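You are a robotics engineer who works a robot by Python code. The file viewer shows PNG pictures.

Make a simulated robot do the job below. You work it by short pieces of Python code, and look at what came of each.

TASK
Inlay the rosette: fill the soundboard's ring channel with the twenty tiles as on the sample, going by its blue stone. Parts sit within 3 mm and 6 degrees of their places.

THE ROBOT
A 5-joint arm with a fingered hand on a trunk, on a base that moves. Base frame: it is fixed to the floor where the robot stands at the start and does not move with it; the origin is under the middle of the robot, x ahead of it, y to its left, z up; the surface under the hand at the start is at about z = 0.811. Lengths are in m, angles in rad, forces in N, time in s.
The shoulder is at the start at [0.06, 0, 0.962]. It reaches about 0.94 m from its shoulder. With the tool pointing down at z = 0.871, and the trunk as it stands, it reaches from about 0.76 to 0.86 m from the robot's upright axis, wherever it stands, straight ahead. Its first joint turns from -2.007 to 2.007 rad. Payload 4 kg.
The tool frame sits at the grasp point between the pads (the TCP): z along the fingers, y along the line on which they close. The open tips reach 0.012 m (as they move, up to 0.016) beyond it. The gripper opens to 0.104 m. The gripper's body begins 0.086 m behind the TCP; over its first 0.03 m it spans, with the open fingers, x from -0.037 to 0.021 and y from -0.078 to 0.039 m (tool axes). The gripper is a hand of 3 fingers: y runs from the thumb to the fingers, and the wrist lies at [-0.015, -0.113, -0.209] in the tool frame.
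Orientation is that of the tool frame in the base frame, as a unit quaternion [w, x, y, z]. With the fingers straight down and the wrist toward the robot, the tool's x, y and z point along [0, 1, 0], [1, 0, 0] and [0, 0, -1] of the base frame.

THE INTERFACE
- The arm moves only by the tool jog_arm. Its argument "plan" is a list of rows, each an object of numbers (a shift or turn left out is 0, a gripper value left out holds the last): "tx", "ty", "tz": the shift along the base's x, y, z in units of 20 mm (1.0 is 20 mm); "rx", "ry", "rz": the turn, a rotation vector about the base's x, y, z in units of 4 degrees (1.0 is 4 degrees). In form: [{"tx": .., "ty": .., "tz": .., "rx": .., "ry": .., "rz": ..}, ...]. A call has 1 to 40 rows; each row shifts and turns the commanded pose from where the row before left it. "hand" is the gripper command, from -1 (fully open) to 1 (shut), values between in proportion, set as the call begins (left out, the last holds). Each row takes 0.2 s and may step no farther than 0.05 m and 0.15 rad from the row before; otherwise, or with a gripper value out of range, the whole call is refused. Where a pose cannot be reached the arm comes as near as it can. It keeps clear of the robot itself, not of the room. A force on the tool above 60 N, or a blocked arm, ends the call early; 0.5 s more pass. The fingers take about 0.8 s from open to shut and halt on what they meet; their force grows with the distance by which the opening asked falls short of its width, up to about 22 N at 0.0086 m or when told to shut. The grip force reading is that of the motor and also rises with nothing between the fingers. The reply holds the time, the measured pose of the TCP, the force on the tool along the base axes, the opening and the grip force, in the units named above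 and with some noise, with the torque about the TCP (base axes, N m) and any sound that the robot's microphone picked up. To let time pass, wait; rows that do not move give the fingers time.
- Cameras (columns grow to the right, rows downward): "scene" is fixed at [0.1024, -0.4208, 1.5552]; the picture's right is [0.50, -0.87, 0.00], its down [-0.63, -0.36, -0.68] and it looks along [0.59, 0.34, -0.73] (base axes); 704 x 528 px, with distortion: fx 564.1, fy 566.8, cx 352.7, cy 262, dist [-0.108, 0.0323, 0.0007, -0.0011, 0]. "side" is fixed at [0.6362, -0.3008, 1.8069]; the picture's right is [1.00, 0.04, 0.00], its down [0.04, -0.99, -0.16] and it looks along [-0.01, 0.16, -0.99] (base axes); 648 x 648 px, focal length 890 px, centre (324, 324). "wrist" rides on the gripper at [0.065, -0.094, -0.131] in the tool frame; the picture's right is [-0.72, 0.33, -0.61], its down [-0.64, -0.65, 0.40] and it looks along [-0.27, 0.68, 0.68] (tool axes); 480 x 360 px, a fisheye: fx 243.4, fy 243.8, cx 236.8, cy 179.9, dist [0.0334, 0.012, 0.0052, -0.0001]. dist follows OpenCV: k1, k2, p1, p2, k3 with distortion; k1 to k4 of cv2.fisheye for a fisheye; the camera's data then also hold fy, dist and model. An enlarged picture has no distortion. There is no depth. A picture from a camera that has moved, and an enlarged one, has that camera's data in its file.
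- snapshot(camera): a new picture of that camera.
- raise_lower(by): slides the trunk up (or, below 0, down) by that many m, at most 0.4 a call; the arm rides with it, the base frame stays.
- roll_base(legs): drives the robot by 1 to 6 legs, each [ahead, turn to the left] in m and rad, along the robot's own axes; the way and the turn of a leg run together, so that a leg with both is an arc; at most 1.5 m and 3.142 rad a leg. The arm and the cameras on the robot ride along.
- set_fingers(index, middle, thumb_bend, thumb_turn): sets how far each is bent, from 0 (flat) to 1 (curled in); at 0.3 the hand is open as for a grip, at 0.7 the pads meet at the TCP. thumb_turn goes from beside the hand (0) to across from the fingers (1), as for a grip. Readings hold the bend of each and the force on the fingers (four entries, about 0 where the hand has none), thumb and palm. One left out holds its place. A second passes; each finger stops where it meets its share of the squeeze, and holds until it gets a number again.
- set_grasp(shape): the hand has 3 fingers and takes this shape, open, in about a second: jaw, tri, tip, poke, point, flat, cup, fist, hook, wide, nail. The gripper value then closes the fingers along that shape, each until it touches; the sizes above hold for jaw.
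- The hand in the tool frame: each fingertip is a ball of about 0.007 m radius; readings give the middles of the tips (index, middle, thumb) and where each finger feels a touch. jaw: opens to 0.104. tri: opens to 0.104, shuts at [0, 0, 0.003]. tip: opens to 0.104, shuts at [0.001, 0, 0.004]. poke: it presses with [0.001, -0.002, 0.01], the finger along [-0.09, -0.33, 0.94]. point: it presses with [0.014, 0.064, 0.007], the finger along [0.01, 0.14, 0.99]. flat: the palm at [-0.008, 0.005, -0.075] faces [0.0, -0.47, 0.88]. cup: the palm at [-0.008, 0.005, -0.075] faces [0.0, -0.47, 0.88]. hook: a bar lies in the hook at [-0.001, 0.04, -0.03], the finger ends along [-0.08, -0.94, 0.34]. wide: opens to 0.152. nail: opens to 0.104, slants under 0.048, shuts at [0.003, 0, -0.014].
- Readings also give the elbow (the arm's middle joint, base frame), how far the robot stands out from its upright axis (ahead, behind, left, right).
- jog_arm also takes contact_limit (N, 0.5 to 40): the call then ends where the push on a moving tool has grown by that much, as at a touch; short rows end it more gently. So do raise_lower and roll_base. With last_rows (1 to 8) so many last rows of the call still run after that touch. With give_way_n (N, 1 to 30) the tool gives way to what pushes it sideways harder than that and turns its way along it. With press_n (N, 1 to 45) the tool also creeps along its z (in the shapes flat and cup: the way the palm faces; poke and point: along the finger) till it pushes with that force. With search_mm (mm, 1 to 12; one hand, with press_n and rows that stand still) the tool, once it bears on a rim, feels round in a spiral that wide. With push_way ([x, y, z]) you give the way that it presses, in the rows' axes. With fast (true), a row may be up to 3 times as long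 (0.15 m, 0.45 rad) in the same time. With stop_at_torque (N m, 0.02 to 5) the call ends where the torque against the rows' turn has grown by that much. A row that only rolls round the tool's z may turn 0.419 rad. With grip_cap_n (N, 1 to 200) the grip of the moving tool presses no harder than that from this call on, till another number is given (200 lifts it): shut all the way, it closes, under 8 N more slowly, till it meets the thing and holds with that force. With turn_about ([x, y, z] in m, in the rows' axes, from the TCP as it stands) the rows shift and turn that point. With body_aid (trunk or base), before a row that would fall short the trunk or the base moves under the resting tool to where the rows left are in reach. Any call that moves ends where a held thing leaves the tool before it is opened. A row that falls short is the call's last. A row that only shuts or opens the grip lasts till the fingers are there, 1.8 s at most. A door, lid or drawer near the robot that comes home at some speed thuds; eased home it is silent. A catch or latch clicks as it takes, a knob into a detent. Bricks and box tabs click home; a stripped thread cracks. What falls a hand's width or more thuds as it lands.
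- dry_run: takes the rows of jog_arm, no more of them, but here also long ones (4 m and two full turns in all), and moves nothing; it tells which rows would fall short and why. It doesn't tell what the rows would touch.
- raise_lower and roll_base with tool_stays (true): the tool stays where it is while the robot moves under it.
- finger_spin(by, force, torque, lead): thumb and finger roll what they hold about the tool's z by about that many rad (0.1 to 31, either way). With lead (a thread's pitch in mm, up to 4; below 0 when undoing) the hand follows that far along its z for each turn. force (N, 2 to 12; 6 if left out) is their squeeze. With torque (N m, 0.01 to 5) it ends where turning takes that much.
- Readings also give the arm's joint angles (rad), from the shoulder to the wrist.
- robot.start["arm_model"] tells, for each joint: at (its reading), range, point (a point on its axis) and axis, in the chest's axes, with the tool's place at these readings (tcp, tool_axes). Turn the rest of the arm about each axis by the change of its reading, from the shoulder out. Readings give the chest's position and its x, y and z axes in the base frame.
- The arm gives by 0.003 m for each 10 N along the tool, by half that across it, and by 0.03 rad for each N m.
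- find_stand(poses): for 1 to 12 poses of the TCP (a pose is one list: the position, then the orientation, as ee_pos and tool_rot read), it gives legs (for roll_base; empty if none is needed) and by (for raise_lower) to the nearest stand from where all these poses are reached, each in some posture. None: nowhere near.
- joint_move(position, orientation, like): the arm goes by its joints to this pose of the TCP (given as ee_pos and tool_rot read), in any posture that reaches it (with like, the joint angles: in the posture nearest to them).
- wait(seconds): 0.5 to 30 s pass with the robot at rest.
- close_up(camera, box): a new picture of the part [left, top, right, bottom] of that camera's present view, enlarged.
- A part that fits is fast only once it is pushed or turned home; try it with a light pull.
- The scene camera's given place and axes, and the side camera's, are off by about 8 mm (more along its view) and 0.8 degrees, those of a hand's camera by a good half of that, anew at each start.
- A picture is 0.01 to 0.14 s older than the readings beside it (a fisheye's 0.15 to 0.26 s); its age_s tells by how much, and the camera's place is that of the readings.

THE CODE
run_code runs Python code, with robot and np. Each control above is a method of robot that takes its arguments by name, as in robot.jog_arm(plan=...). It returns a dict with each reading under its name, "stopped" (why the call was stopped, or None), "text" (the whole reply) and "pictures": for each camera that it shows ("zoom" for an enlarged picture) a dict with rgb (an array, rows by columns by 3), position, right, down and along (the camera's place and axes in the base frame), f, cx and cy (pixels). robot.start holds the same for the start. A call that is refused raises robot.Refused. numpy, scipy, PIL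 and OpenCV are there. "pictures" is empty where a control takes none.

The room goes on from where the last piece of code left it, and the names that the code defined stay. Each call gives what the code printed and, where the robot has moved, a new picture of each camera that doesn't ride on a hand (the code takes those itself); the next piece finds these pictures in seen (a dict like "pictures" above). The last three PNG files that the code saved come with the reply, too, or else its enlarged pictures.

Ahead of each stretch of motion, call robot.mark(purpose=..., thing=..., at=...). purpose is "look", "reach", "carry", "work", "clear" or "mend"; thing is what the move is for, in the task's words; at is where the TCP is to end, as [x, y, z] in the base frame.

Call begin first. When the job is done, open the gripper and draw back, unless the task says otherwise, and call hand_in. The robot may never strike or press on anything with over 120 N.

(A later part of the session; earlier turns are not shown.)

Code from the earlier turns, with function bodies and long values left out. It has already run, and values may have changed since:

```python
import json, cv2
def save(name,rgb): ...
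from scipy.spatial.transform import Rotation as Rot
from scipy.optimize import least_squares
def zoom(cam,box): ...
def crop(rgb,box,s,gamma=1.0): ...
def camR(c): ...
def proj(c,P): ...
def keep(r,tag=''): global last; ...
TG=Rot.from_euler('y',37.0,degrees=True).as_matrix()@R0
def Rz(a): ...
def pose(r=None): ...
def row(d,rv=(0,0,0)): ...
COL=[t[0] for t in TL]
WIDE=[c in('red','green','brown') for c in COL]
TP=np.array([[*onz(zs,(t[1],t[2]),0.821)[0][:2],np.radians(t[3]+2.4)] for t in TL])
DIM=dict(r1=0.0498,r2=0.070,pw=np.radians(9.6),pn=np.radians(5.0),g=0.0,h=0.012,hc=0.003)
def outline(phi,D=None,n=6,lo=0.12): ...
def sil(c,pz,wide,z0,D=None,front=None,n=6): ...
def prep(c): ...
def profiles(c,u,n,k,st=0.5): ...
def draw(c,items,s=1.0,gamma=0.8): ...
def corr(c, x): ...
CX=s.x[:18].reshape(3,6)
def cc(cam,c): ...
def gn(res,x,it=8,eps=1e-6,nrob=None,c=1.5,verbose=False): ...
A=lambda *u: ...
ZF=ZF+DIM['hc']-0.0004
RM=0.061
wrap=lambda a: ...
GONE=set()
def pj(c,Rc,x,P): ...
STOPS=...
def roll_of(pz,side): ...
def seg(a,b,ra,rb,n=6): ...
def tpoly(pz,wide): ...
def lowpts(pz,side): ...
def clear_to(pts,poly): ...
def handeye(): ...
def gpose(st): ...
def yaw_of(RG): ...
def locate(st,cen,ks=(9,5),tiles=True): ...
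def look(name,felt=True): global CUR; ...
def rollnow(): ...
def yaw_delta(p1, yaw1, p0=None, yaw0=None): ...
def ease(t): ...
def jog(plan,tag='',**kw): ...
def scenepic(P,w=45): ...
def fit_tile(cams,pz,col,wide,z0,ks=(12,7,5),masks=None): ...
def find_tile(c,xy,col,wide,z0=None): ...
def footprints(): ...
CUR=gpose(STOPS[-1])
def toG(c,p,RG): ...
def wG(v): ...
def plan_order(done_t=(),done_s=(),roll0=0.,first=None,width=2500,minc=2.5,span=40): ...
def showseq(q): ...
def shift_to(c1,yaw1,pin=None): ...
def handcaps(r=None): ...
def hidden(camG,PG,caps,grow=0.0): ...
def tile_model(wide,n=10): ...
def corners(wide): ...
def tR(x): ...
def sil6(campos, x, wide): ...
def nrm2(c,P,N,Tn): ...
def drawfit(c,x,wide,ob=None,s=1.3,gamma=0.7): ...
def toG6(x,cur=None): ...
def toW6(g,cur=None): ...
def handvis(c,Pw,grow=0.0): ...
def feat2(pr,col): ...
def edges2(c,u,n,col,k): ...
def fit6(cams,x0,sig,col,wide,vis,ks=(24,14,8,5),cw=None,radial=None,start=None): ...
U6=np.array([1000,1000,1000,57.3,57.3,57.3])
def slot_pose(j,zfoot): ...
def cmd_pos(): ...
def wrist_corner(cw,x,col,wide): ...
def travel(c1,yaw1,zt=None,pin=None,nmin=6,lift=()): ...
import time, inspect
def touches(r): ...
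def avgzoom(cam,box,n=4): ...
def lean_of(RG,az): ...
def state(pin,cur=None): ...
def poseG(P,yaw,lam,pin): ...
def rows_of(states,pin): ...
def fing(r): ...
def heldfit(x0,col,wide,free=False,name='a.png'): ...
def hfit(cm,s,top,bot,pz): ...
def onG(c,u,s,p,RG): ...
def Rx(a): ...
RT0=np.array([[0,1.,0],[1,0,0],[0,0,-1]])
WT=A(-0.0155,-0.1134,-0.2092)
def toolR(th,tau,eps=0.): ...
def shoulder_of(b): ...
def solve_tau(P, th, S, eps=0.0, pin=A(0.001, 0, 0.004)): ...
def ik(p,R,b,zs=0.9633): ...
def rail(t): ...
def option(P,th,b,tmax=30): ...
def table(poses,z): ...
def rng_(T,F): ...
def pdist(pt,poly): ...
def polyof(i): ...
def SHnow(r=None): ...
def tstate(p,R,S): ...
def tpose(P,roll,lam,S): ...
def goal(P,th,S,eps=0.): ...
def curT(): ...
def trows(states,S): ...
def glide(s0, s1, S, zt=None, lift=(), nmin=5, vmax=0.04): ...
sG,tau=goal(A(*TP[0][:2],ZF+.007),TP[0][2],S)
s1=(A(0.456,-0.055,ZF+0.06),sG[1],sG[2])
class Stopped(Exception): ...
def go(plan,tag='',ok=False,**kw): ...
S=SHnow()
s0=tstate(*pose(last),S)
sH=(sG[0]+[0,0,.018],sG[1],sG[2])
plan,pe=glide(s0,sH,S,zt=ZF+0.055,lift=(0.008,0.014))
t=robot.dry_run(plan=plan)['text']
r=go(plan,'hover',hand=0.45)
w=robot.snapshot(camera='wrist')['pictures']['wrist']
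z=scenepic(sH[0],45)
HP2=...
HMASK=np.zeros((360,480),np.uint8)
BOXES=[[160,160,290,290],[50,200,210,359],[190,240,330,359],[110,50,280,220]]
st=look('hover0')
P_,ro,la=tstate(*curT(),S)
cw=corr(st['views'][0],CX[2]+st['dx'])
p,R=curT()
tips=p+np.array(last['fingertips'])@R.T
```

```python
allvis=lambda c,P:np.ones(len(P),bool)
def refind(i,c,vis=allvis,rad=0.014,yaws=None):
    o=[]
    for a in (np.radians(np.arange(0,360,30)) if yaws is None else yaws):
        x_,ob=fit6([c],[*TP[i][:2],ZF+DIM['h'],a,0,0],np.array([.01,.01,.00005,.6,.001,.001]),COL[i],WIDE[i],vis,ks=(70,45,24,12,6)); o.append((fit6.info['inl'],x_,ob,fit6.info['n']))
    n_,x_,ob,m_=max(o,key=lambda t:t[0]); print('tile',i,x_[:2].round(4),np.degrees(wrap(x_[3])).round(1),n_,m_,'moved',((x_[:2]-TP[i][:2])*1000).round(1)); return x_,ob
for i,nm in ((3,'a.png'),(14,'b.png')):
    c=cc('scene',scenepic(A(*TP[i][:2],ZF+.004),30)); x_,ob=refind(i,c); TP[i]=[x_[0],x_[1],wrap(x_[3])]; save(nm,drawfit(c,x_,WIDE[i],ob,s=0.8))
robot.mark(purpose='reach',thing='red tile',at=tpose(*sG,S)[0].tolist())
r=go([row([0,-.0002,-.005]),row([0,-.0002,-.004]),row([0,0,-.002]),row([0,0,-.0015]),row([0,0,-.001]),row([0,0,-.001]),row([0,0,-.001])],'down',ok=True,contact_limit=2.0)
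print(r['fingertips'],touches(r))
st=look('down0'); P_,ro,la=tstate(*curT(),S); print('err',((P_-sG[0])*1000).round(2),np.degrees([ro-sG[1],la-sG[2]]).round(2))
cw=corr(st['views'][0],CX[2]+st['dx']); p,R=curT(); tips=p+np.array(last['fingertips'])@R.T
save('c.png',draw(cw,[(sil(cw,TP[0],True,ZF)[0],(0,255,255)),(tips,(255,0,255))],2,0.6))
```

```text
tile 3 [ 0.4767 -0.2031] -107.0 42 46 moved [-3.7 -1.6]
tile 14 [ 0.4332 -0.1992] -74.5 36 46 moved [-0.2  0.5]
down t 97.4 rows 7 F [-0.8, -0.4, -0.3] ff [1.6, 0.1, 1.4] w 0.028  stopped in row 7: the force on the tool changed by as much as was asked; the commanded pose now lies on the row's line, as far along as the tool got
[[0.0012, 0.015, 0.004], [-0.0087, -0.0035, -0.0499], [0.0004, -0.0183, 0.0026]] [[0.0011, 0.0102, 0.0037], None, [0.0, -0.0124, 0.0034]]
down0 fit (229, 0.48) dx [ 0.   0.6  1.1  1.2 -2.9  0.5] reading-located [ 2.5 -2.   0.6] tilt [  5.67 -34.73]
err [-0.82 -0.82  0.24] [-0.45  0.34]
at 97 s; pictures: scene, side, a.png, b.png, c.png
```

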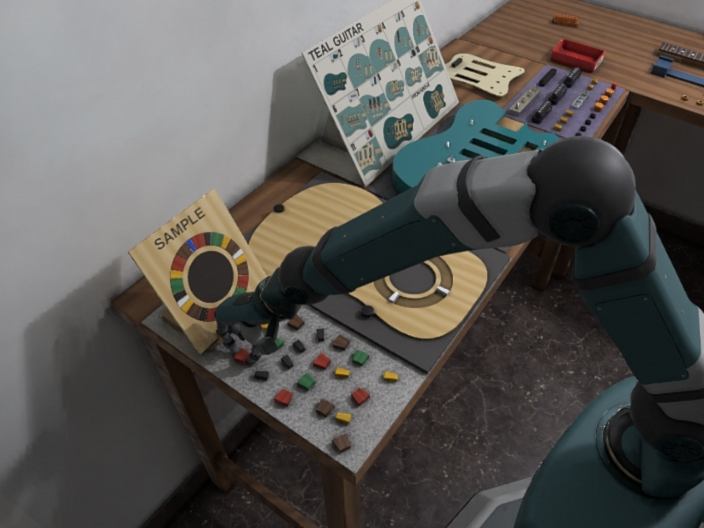

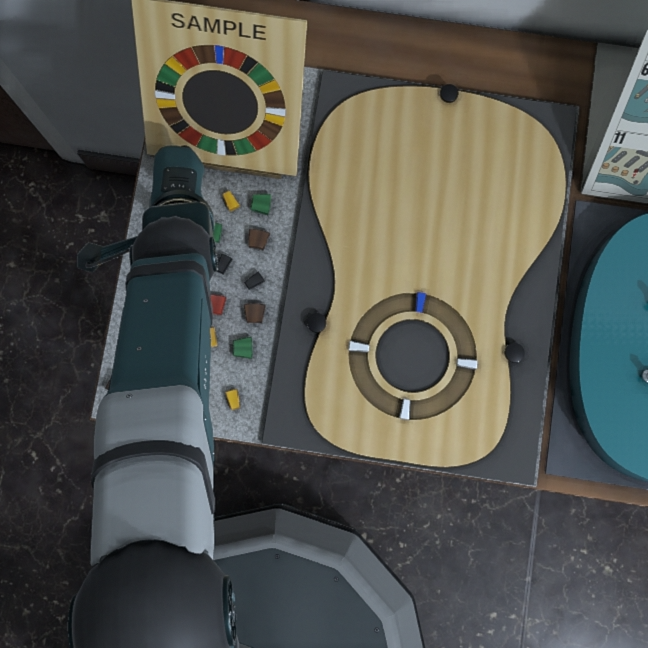

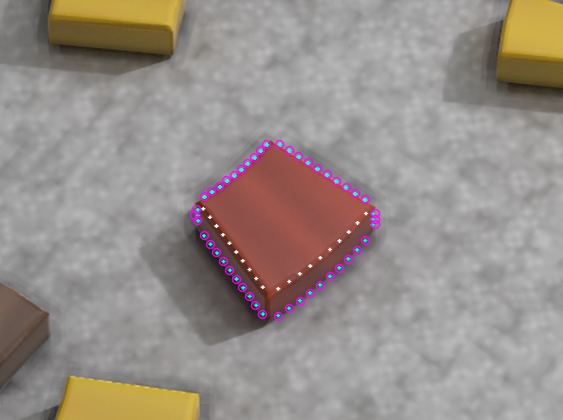

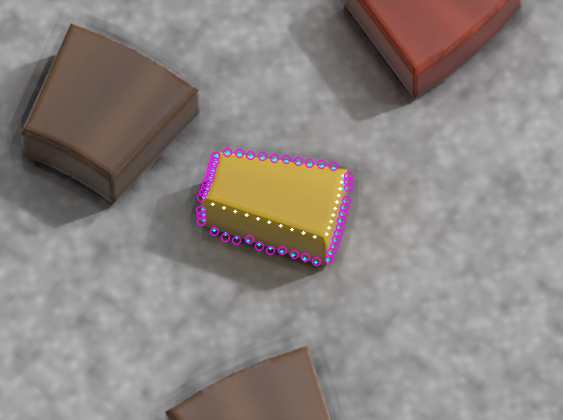

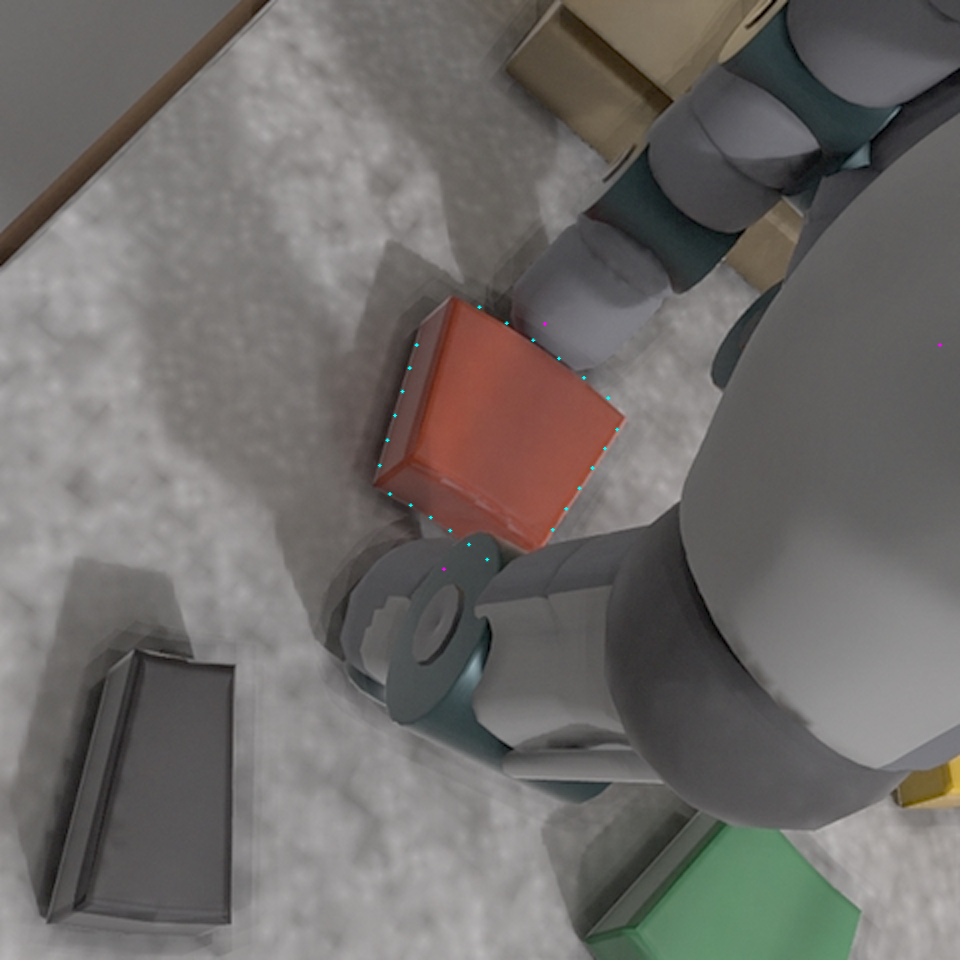

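```python
print(last['text'])
q=robot.snapshot(camera='wrist'); print(q['text']); print(robot.dry_run(plan=[row([0,0,0.0002])])['text'])
z=scenepic(sG[0],30); save('b.png',crop(z['rgb'],[0,0,704,525],1.3,0.6))
z=zoom('wrist',BOXES[0]); save('a.png',crop(z['rgb'],[0,0,480,480],1.5,0.6))
```

```text
clock: 97.4
ee_pos: [0.4508, -0.004, 0.8166]
tool_rot: [-0.064, 0.003, 0.998, 0.002]
wrist_force: [-0.8, -0.4, -0.3]
wrist_torque: [0.02, 0.0, 0.0]
grip_width: 0.028
finger_force: 6.8
shape: tip
bend: [0.65, 0.95, 0.59, 1.0]
finger forces: [1.6, 0.1, 0.0, 0.0, 1.4, 0.0]
fingertips: [[0.0012, 0.015, 0.004], [-0.0087, -0.0035, -0.0499], [0.0004, -0.0183, 0.0026]]
touch: [[0.0011, 0.0102, 0.0037], -, [0.0, -0.0124, 0.0034]]
joint angles: [-0.435, 0.52, 0.0, 1.813, 0.0, 0.148, 0.211]
elbow: [0.5382, -0.3987, 1.2352]
joints allow a turn about the tool's z of: [0.0, 0.0]
trunk travel left (down, up): [-0.475, 0.515]
robot x, y, heading: [0.5525, -0.6538, 1.302]
stands out: [0.647, 0.286, 0.326, 0.326]
chest position: [0.553, -0.6527, 0.9626]
chest axes: [[0.2694, 0.963, -0.0001], [-0.963, 0.2694, -0.0002], [-0.0001, 0.0001, 1.0]]
stops so far: 2, the hardest at 61 N
stopped in row 7: the force on the tool changed by as much as was asked; the commanded pose now lies on the row's line, as far along as the tool got
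taken
every row is in reach
fingertips at the last pose, as now bent (base frame): [[0.449, 0.012, 0.812], [0.465, -0.007, 0.863], [0.45, -0.021, 0.812]]
at 97 s; pictures: scene, side, b.png, a.png
```

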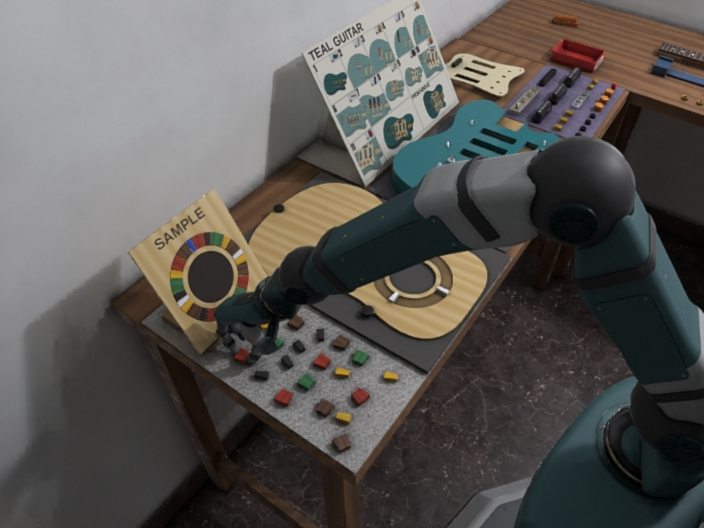

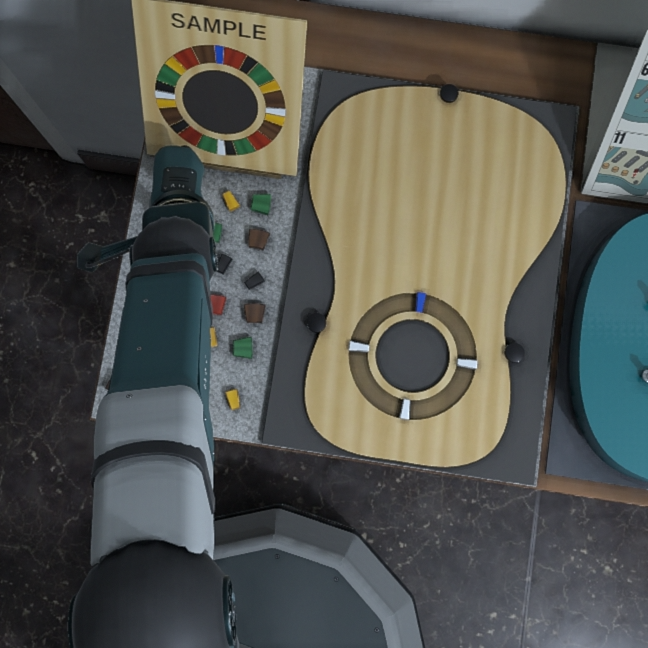

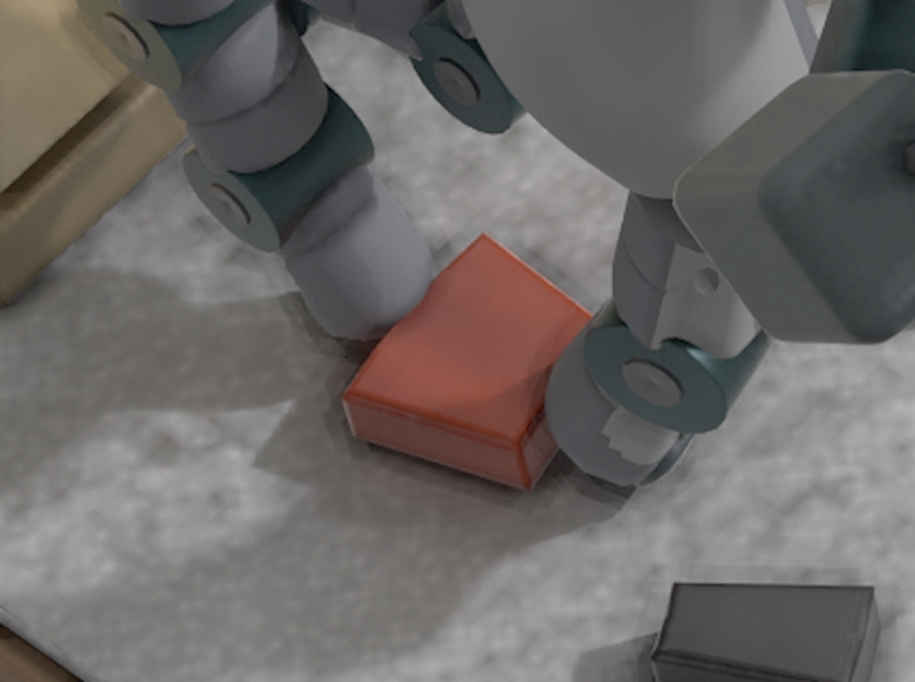

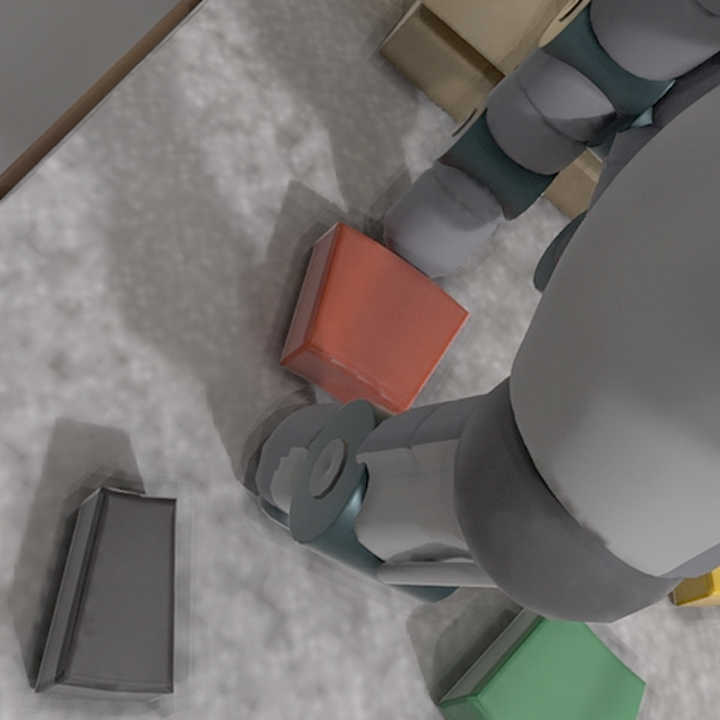

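```python
print({k:v for k,v in q['pictures']['wrist'].items() if k!='rgb'})
Z=row([0,0,0])
def fingT(r):
    tc=touches(r); T=np.array(r['fingertips'])*1000
    print('   mot',r['finger_force'],'I',T[0].round(1).tolist(),'T',T[2].round(1).tolist(),'touch',[None if t is None else (np.array(t)*1000).round(1).tolist() for t in tc] if tc else '-')
robot.mark(purpose='reach',thing='red tile',at=CUR[0].tolist())
r=go([Z,Z,Z],'shut',hand=1,grip_cap_n=5); fingT(r)
st=look('shut0'); P_,ro,la=tstate(*curT(),S); print('err',((P_-sG[0])*1000).round(2))
cw=corr(st['views'][0],CX[2]+st['dx']); save('a.png',draw(cw,[(sil(cw,TP[0],True,ZF)[0],(0,255,255))],2,0.6))
robot.mark(purpose='carry',thing='red tile',at=(CUR[0]+[0,0,.024]).tolist())
r=go([row([0,0,.008])]*3+[Z],'lift',ok=True); fingT(r)
GONE.add(0) if isinstance(GONE,set) else GONE.append(0)
st=look('lift0'); save('b.png',crop(st['views'][0]['rgb'],[0,0,480,480],2,0.6))
```

```text
{'position': array([ 0.4017, -0.0986,  0.9532]), 'right': array([0.7941, 0.3198, 0.5169]), 'down': array([ 0.5796, -0.6545, -0.4855]), 'along': array([ 0.183 ,  0.6851, -0.7051]), 'f': 243.4, 'cx': 236.8, 'cy': 179.9, 'fy': 243.8, 'dist': array([ 0.0334,  0.012 ,  0.0052, -0.0001]), 'model': 'fisheye', 'age_s': 0.194}
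shut t 98.5 rows 3 F [0.1, -0.1, 1.2] ff [3.2, 0.0, 3.0] w 0.0217  
   mot 5.3 I [-0.1, 15.6, 3.8] T [0.5, -16.8, 1.7] touch [[-0.2, 10.2, 4.4], None, [-1.3, -11.5, 4.0]]
shut0 fit (224, 0.48) dx [ 0.2  0.7  1.   1.1 -3.   0.8] reading-located [ 2.5 -2.1  0.9] tilt [  5.68 -34.77]
err [-0.92 -0.71  0.36]
lift t 99.6 rows 4 F [-0.8, -0.3, 0.1] ff [3.0, 0.0, 2.9] w 0.0209  
   mot 5.1 I [0.7, 13.4, 3.2] T [0.1, -18.0, 1.9] touch [[0.8, 8.7, 4.5], None, [-1.0, -12.1, 3.6]]
lift0 fit (274, 0.37) dx [-0.1 -0.4  0.  -0.1 -1.6  1.1] reading-located [ 2.6 -2.1  0.4] tilt [  5.66 -34.74]
at 100 s; pictures: scene, side, a.png, b.png
```

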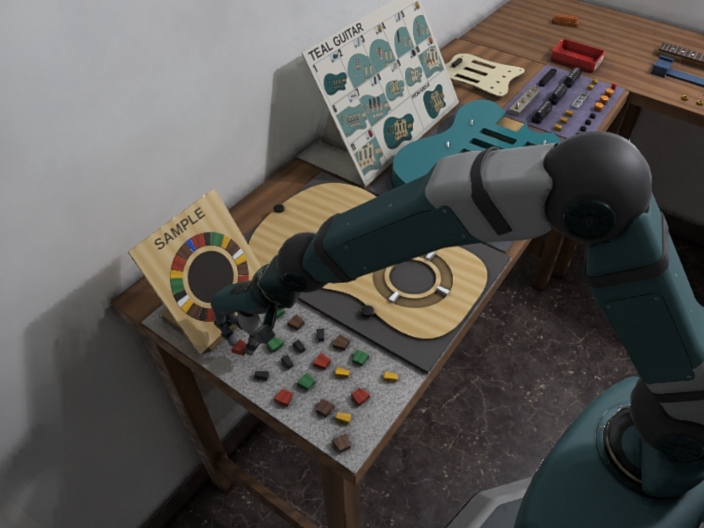

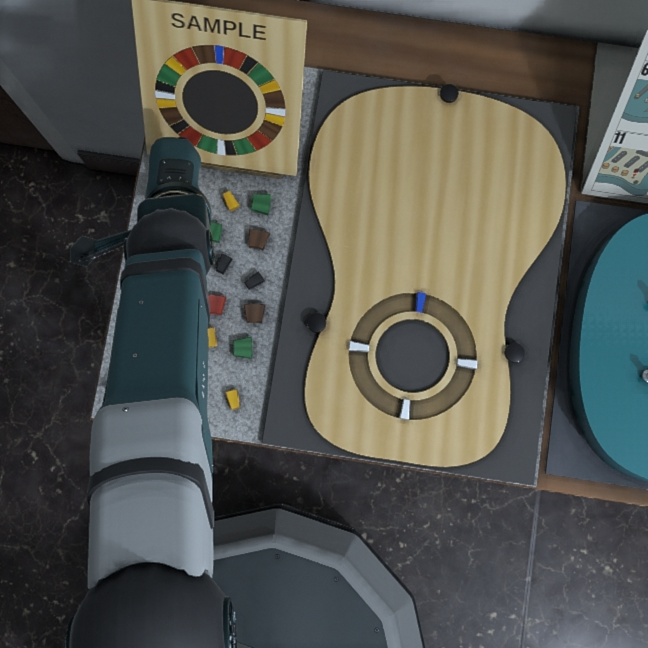

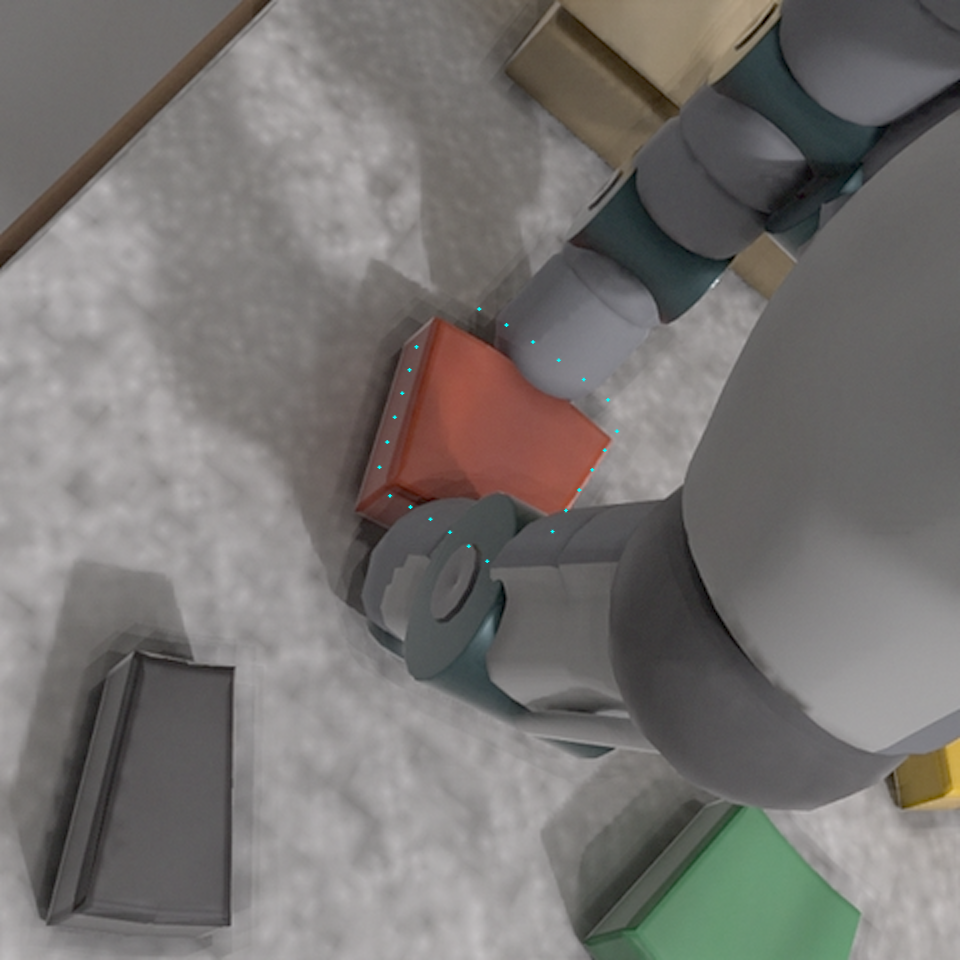

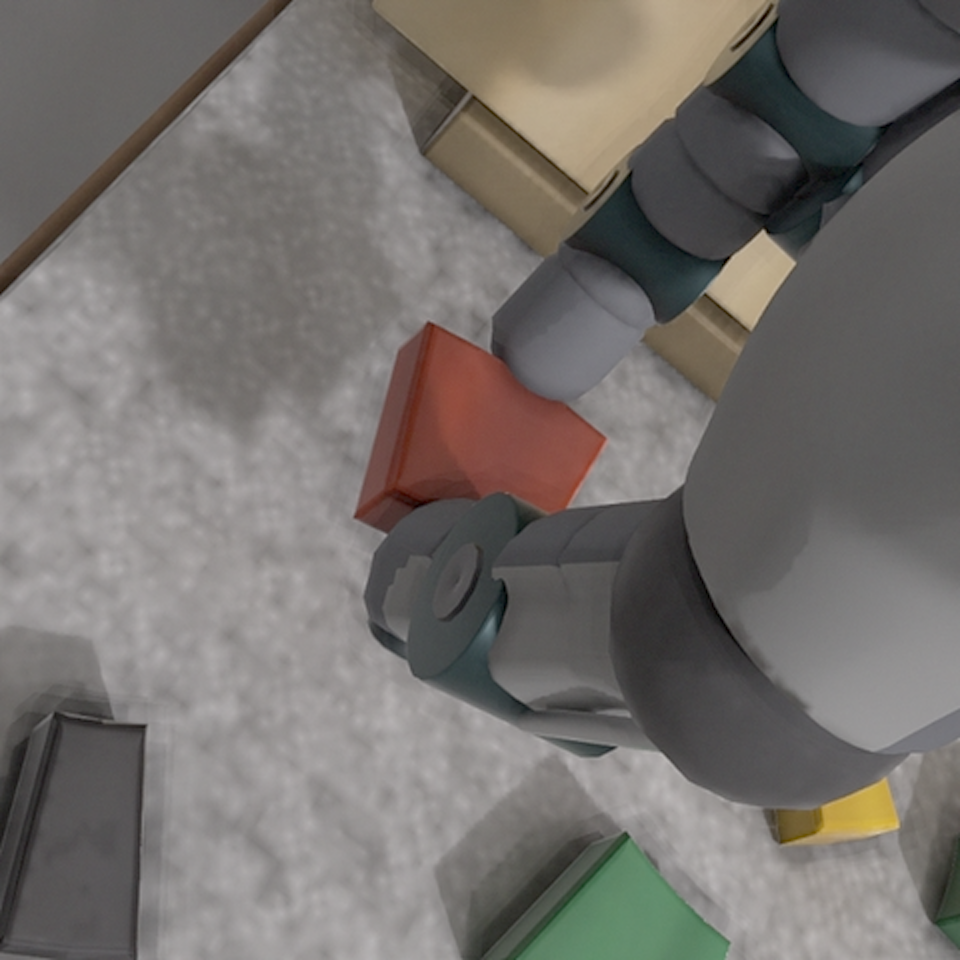

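```python
def sil7(campos,x,wide,h,n=10,dr=(0,0,0)):
    a=(DIM['pw'] if wide else DIM['pn'])+dr[2]/RM; D=dict(DIM,r1=DIM['r1']+dr[0],r2=DIM['r2']+dr[1])
    P,N=outline(a,D,n,lo=0.08); P=np.c_[P,np.zeros(len(P))]; N=np.c_[N,np.zeros(len(N))]
    cl=tR(x).T@(campos-x[:3]); fr=((cl-P)*N).sum(1)>0
    return P-np.outer(fr,[0,0,h]),N,np.cross([0,0,1.],N),fr
# multi-view fit of top height, thickness and size on coloured tiles that never moved
use=[1,2,4,5,6,7,13,15,12]; OBS=[]
for st_ in STOPS[4:]:
    for v in st_['views']:
        c=corr(v,CX[2]+st_['dx']); prep(c)
        for i in use:
            x_=np.r_[TP[i][:2],ZF+DIM['h'],TP[i][2],0,0]
            if (x_[:3]-c['position'])@c['along']<0.05: continue
            u0=proj(c,x_[:3])[0]
            if not(40<u0[0]<440 and 40<u0[1]<440): continue
            P,N,Tn,fr=sil7(c['position'],x_,WIDE[i],0.0083); R_=tR(x_); u,n=nrm2(c,x_[:3]+P@R_.T,N@R_.T,Tn@R_.T); d,ok=edges2(c,u,n,COL[i],7)
            if ok.sum()>=36: OBS.append((i,c,fr,u+d[:,None]*n,n,ok))
print(len(OBS),{i:sum(o[0]==i for o in OBS) for i in use})
def rs_(y):
    o=[]
    for i,c,fr,E,n,ok in OBS:
        k=use.index(i); x_=np.r_[y[6+3*k:8+3*k],y[0],y[8+3*k],0,0]; P=sil7(c['position'],x_,WIDE[i],0,dr=(-y[2],y[2],y[3] if WIDE[i] else y[4]))[0]-np.outer(fr,[0,0,y[1]])
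        o.append((((proj(c,x_[:3]+P@tR(x_).T)-E)*n).sum(1)+y[5])[ok])
    o=np.concatenate(o); rs_.n=len(o); return np.r_[o/0.7,(y[6:]-np.ravel([TP[i] for i in use]))/np.tile([.003,.003,.1],len(use)),y[5]/0.5]
y=np.r_[ZF+DIM['h'],0.008,0,0,0,0,np.ravel([TP[i] for i in use])]; rs_(y); y,f,C=gn(rs_,y,it=4,nrob=rs_.n)
print('top',y[0].round(5),'h',y[1].round(5),'dr',y[2:5].round(5),'bias',y[5].round(2),'sd',np.sqrt(np.diag(C))[:6].round(5),'med',np.median(abs(f)).round(2))
print(((y[6:].reshape(-1,3)-np.array([TP[i] for i in use]))*[1000,1000,57.3]).round(2))
```

```text
41 {1: 4, 2: 1, 4: 4, 5: 1, 6: 1, 7: 4, 13: 4, 15: 22, 12: 0}
top 0.81324 h 0.00705 dr [0.0006 0.0005 0.0001] bias 0.26 sd [0.0001 0.0001 0.     0.     0.     0.1666] med 0.44
[[-0.06  0.   -0.16]
 [-0.09 -0.03 -0.28]
 [-0.12 -0.13 -0.56]
 [-0.06  0.04  0.1 ]
 [ 0.02 -0.    0.21]
 [-0.07 -0.01 -0.49]
 [ 0.6   0.21 -0.64]
 [ 0.62  0.24  0.02]
 [ 0.    0.    0.  ]]
at 100 s; pictures: none, as the robot has not moved
```

```python
HB=[186,178,266,258]
zh=corr(zoom('wrist',HB),CX[2]+STOPS[-1]['dx']); save('a.png',crop(zh['rgb'],[0,0,480,480],2,0.7))
wc_=corr(robot.snapshot(camera='wrist')['pictures']['wrist'],CX[2]+STOPS[-1]['dx'])
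ZT_={}
for i,nm in ((5,'b.png'),(16,'c.png')):
    u=proj(wc_,A(*TP[i][:2],ZF+.004))[0]; ZT_[i]=corr(zoom('wrist',[u[0]-30,u[1]-30,u[0]+30,u[1]+30]),CX[2]+STOPS[-1]['dx']); save(nm,crop(ZT_[i]['rgb'],[0,0,480,480],2,0.7))
print(zh['f'],ZT_[5]['f'])
```

```text
1401.0 1556.4
at 100 s; pictures: a.png, b.png, c.png
```

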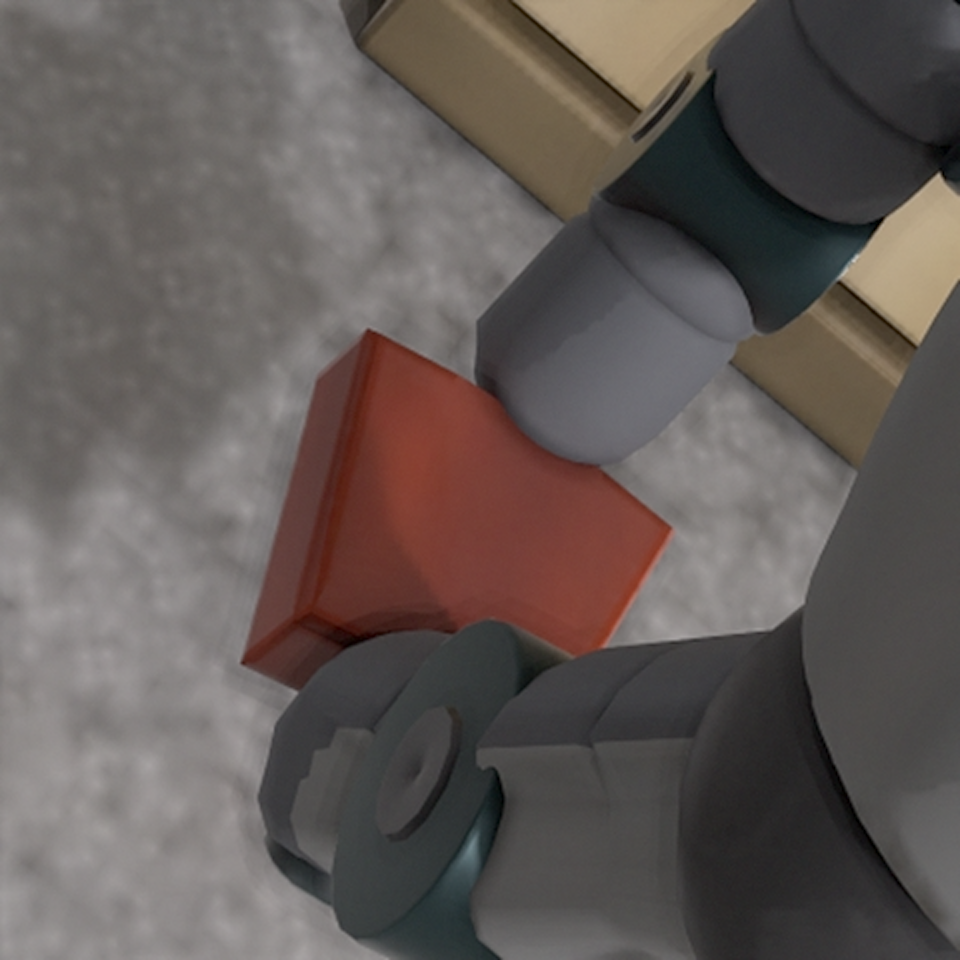

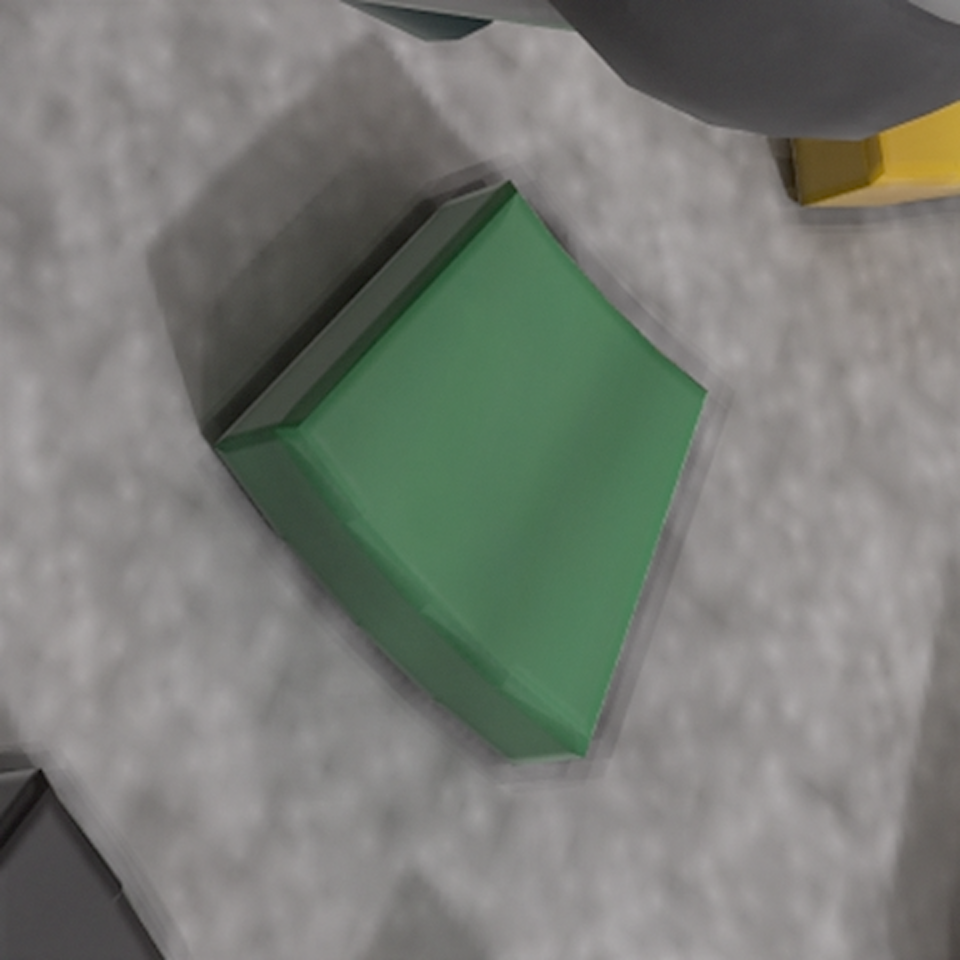

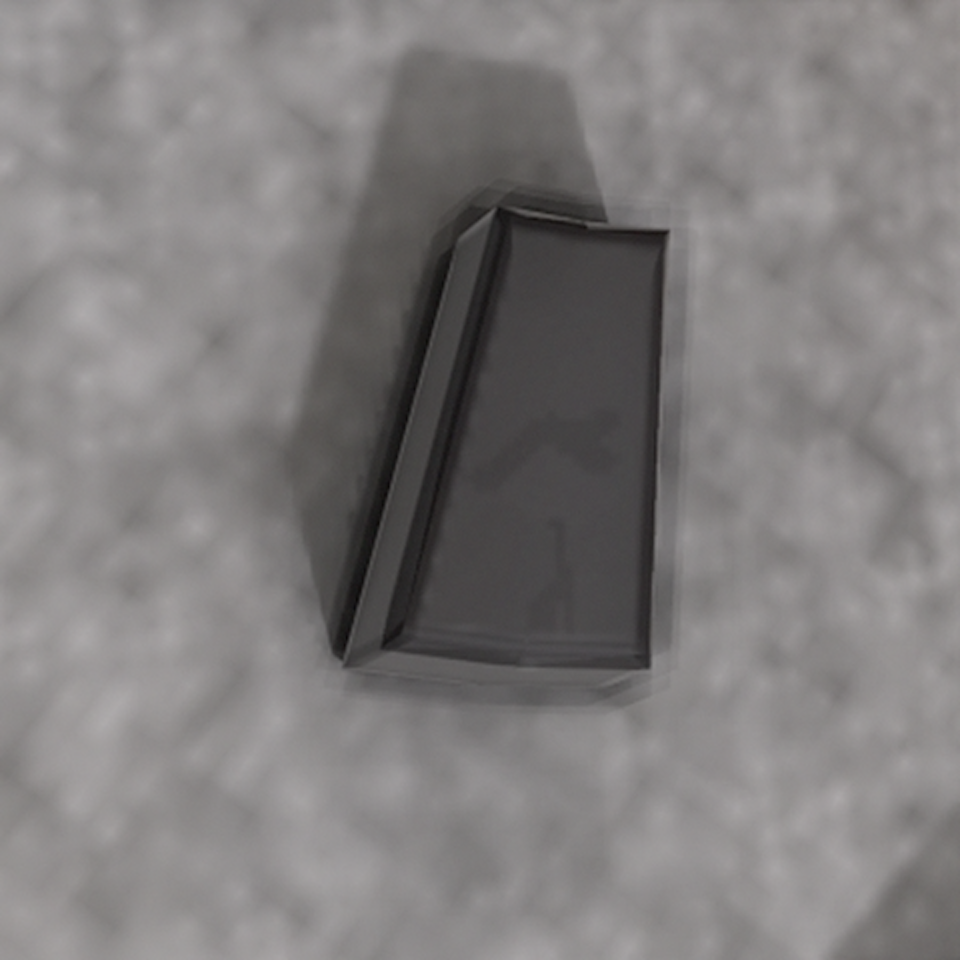

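```python
def cornerfit(cm,s,top,bot,x0,wide,free):
    best=None
    for sgn in (1,-1):
        def f(y):
            r1,r2,a,h=y[6:10]; K=np.array([[r_*np.cos(a)-RM,sgn*t*r_*np.sin(a),0] for r_,t in((r2,1),(r1,1),(r1,-1),(r2,-1))]); o=[]
            for k,u in top.items(): o.append(proj(cm,y[:3]+tR(y)@K[k])[0]-((np.array(u)+.5)/s-.5))
            for k,u in bot.items(): o.append(proj(cm,y[:3]+tR(y)@(K[k]-[0,0,h]))[0]-((np.array(u)+.5)/s-.5))
            return np.r_[np.concatenate(o)/0.7,(y-x0)/free,((y[6]+y[7])/2-RM)/1e-5]
        q=least_squares(f,x0,x_scale=[1e-3]*3+[.05]*3+[1e-3,1e-3,.01,1e-3])
        if best is None or q.cost<best.cost: best=q
    n=2*(len(top)+len(bot)); sd=np.sqrt(np.diag(np.linalg.inv(best.jac.T@best.jac)))
    print('pose',best.x[:3].round(5),np.degrees(best.x[3:6]).round(1),'r',(best.x[6:8]*1000).round(2),'ang',np.degrees(best.x[8]).round(2),'h',(best.x[9]*1000).round(2),'res',(best.fun[:n]*.7).round(1),'sd',(sd*1000).round(2)); return best.x
dims=[DIM['r1'],DIM['r2'],DIM['pw'],.008]
g=cornerfit(ZT_[5],2,{0:(292,432),1:(513,180),2:(708,391),3:(587,754)},{0:(214,446),1:(441,205),3:(513,760)},np.r_[TP[5][:2],0.8135,TP[5][2],0,0,dims],True,np.array([.01,.01,.0003,1,.001,.001,.01,.01,.1,.01]))
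b=cornerfit(ZT_[16],2,{0:(385,648),1:(499,206),2:(668,231),3:(650,668)},{0:(343,666),1:(456,240)},np.r_[TP[16][:2],0.8135,TP[16][2],0,0,DIM['r1'],DIM['r2'],DIM['pn'],.008],False,np.array([.01,.01,.0003,1,.001,.001,.01,.01,.1,.01]))
xh=cornerfit(zh,2,{0:(369,327),1:(307,614),3:(673,527)},{0:(317,379),1:(240,663)},np.r_[TP[0][:2],0.837,TP[0][2],0,0,g[6:]],True,np.array([.01,.01,.01,1,.2,.2,1e-5,1e-5,1e-5,1e-5]))
p,R=curT(); print('in tool',(R.T@(xh[:3]-p)*1000).round(2))
```

```text
pose [ 0.4924 -0.0349  0.8135] [255.5  -0.   -0. ] r [50.63 71.37] ang 9.68 h 7.87 res [-3.2 -1.  -0.1  0.6  1.6  0.1  1.2 -1.5  1.2  1.5  0.7  0.6 -1.2 -0.1] sd [0.17 0.12 0.3  2.16 0.99 0.99 0.04 0.04 0.57 0.12]
pose [ 0.4334 -0.0512  0.8135] [-67.4  -0.    0. ] r [50.55 71.45] ang 5.22 h 7.43 res [-0.3 -0.5 -0.5  0.2  0.8 -0.3 -0.5 -0.6  0.3  1.1  0.4  0.1] sd [0.06 0.1  0.3  2.51 1.   1.   0.03 0.03 0.56 0.21]
pose [ 0.4474 -0.0047  0.8353] [91.9  0.7  2.5] r [50.63 71.37] ang 9.68 h 7.87 res [ 1.5 -0.2 -1.4  0.2  0.1  0.1 -1.7  0.2  1.5 -0.3] sd [0.15 0.37 0.58 3.51 6.97 7.54 0.01 0.01 0.01 0.01]
in tool [ 0.8  -2.92  3.15]
at 100 s; pictures: none, as the robot has not moved
```

```python
TD=dict(r1=0.0506,r2=0.0714,pw=np.radians(9.68),pn=np.radians(5.27),g=0.,h=0.0078); ZTOP=0.8135
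def cornT(wide):
    a=TD['pw'] if wide else TD['pn']; return np.array([[r_*np.cos(a)-RM,s*r_*np.sin(a),0] for r_,s in((TD['r2'],1),(TD['r1'],1),(TD['r1'],-1),(TD['r2'],-1))])
def edgesT(campos,x,wide,n=10,toponly=False):
    a=TD['pw'] if wide else TD['pn']; P,N=outline(a,TD,n,lo=0.07); P=np.c_[P,np.zeros(len(P))]; N=np.c_[N,np.zeros(len(N))]
    cl=tR(x).T@(campos-x[:3]); fr=((cl-P)*N).sum(1)>0; Tn=np.cross([0,0,1.],N)
    if toponly: return P,N,Tn
    P=P-np.outer(fr,[0,0,TD['h']]); ca,sa=np.cos(a),np.sin(a)
    nn=[((ca,sa,0),(-sa,ca,0)),((-ca,-sa,0),(-sa,ca,0)),((-ca,sa,0),(-sa,-ca,0)),((ca,-sa,0),(-sa,-ca,0))]
    for k,(n1,n2) in zip(cornT(wide),nn):
        v=cl-k
        if (v@n1>0)!=(v@n2>0) and np.hypot(v[0],v[1])>0.35*v[2]:
            for t in(0.25,0.42,0.58,0.75): P=np.vstack([P,k-[0,0,t*TD['h']]]); N=np.vstack([N,(np.array(n1)+n2)/1.414]); Tn=np.vstack([Tn,[0,0,1.]])
    return P,N,Tn
def edgeG(c,u,n,k,thr=0.025):
    s,pr,ok=profiles(c,u,n,k); g=np.linalg.norm(pr[:,3:]-pr[:,:-3],axis=2); ss=(s[3:]+s[:-3])/2
    i=np.clip(g.argmax(1),1,len(ss)-2); a=np.arange(len(u)); y0,y1,y2=g[a,i-1],g[a,i],g[a,i+1]
    d=ss[i]+0.5*np.clip(0.5*(y0-y2)/np.minimum(y0-2*y1+y2,-1e-9),-1,1)
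    return d,ok&(y1>thr)&(abs(d)<k-1.2)
HBC=dict(f=zh['f'],cx=zh['cx'],cy=zh['cy']); GM=np.zeros((480,480),np.uint8)
for pl in ([(280,685),(330,638),(378,618),(450,612),(490,602),(578,638),(680,625),(960,540),(960,960),(240,960),(240,790)],[(460,315),(460,390),(492,418),(535,460),(600,482),(648,465),(760,350),(960,150),(960,0),(680,0)]): cv2.fillPoly(GM,[np.array(pl)//2],1)
def capsT(r=None):
    I,M,T=np.array((r or last)['fingertips'])
    return [(I,I+[.001,.007,-.0145],.008),(I+[.001,.007,-.0145],I+[.004,.017,-.033],.0105),(I+[.004,.017,-.033],A(.008,.035,-.075),.012),(T,T+[0,-.008,-.016],.009),(T+[0,-.009,-.018],T+[0,-.02,-.05],.012),(T+[0,-.02,-.05],A(-.005,-.045,-.095),.019),
      (M,A(-.009,.0,-.026),.01),(A(-.009,.0,-.026),A(-.01,.022,-.03),.012),(A(-.01,.022,-.03),A(-.014,.035,-.075),.012),(A(-.008,.02,-.095),A(-.012,-.06,-.13),.03),(A(-.015,-.06,-.14),WT,.048),(A(.065,-.094,-.131),A(.065,-.094,-.131),.022),(A(.065,-.094,-.131),A(.0,-.07,-.15),.012)]
def visT(c,Pw,grow=0.):
    p,R=curT()
    if np.linalg.norm(c['position']-p)<0.25:
        q=(Pw-c['position'])@camR(c); u=np.clip(np.round(q[:,:2]/q[:,2:]*HBC['f']+[HBC['cx'],HBC['cy']]).astype(int),0,479); return GM[u[:,1],u[:,0]]==0
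    return ~hidden(R.T@(c['position']-p),(Pw-p)@R,capsT(),grow)
def fitT(cams,x0,sig,col,wide,vis=visT,ks=(22,12,6),fine=(4,3.5),start=None,extra=None):
    x0=np.array(x0,float); x=np.array(x0 if start is None else start,float)
    for m,k in enumerate(tuple(ks)+tuple(fine)):
        ob=[]
        for c in cams:
            prep(c); P,N,Tn=edgesT(c['position'],x,wide); R_=tR(x); Pw=x[:3]+P@R_.T; u,n=nrm2(c,Pw,N@R_.T,Tn@R_.T)
            kk=max(3.5,k*c['f']/np.linalg.norm(c['position']-x[:3])/8000)
            d,ok=edges2(c,u,n,col,kk) if m<len(ks) else edgeG(c,u,n,k); ok&=vis(c,Pw); ob.append((c,P[ok],(u+d[:,None]*n)[ok],n[ok]))
        def res(y):
            o=np.concatenate([((proj(c,y[:3]+P@tR(y).T)-E)*n).sum(1) for c,P,E,n in ob if len(P)]+[np.zeros(0)])/max(0.8,k/5); res.n=len(o)
            return np.r_[o,(y-x0)/sig,extra(y) if extra else []]
        res(x); x,f,C=gn(res,x,it=4,nrob=res.n,c=1.5)
    fitT.info=dict(inl=int((abs(f[:res.n])<1.5).sum()),n=[len(o[1]) for o in ob],sd=(np.sqrt(np.diag(C))*U6).round(2).tolist()); fitT.ob=ob
    return x
def drawT(c,x,wide,s=2,gamma=0.7,more=()):
    im=draw(c,[(x[:3]+edgesT(c['position'],x,wide,toponly=True)[0]@tR(x).T,(255,255,255)),(x[:3]+edgesT(c['position'],x,wide)[0]@tR(x).T,(0,255,255))]+list(more),s,gamma)
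    for c2,P,E,n in fitT.ob:
        if c2 is c:
            for u in E: cv2.circle(im,(int((u[0]+.5)*s),int((u[1]+.5)*s)),4,(255,0,255),1,cv2.LINE_AA)
    return im
def x6(P,R_): y=yaw_of(R_); return np.r_[P,y,Rot.from_matrix(Rz(y).T@R_).as_rotvec()[:2]]
def toT(x,pr=None): p,R=pr or curT(); return R.T@(x[:3]-p),R.T@tR(x)
def toW(h,pr=None): p,R=pr or curT(); return x6(p+R@h[0],R@h[1])
def showH(h): return (h[0]*1000).round(2).tolist(),np.degrees(Rot.from_matrix(h[1]@RT0).as_rotvec()).round(1).tolist()
def prT(st): p,RG=gpose(st); return p,RG@TG
st=STOPS[-2]; CUR=gpose(st); cw=corr(st['views'][0],CX[2]+st['dx'])
xa=fitT([cw],np.r_[TP[0][:2],ZTOP,TP[0][2],0,0],np.array([.003,.003,.0001,.1,.005,.005]),'red',True,ks=(36,22,12,6)); Ha=toT(xa); print('shut',xa.round(4),fitT.info,showH(Ha)); save('a.png',drawT(cw,xa,True,1.5))
CUR=gpose(STOPS[-1]); zs_=cc('scene',scenepic(toW(Ha)[:3],30))
for cams in ([zh],[zh,zs_]):
    xb=fitT(cams,toW(Ha),np.array([.001,.001,.001,.05,.05,.05]),'red',True); Hb=toT(xb); print('lift',xb.round(4),fitT.info,showH(Hb))
save('b.png',drawT(zh,xb,True,1.5)); save('c.png',drawT(zs_,xb,True,1.2))
```

```text
shut [ 0.4468 -0.0049  0.8135  1.5748  0.0007  0.0001] {'inl': 24, 'n': [25], 'sd': [0.06, 0.1, 0.1, 0.38, 0.28, 0.28]} ([1.02, -3.01, 2.79], [0.4, -7.4, -0.7])
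lift [ 0.4477 -0.0042  0.8339  1.6029  0.0013  0.0078] {'inl': 26, 'n': [26], 'sd': [0.13, 0.2, 0.36, 0.39, 0.8, 1.05]} ([0.34, -2.39, 4.46], [0.9, -7.4, -2.3])
lift [ 0.4469 -0.0055  0.8377  1.6142  0.0571  0.0056] {'inl': 30, 'n': [15, 23], 'sd': [0.12, 0.12, 0.24, 0.45, 0.94, 0.89]} ([1.67, -3.65, 0.77], [0.9, -4.2, -2.9])
at 100 s; pictures: a.png, b.png, c.png
```

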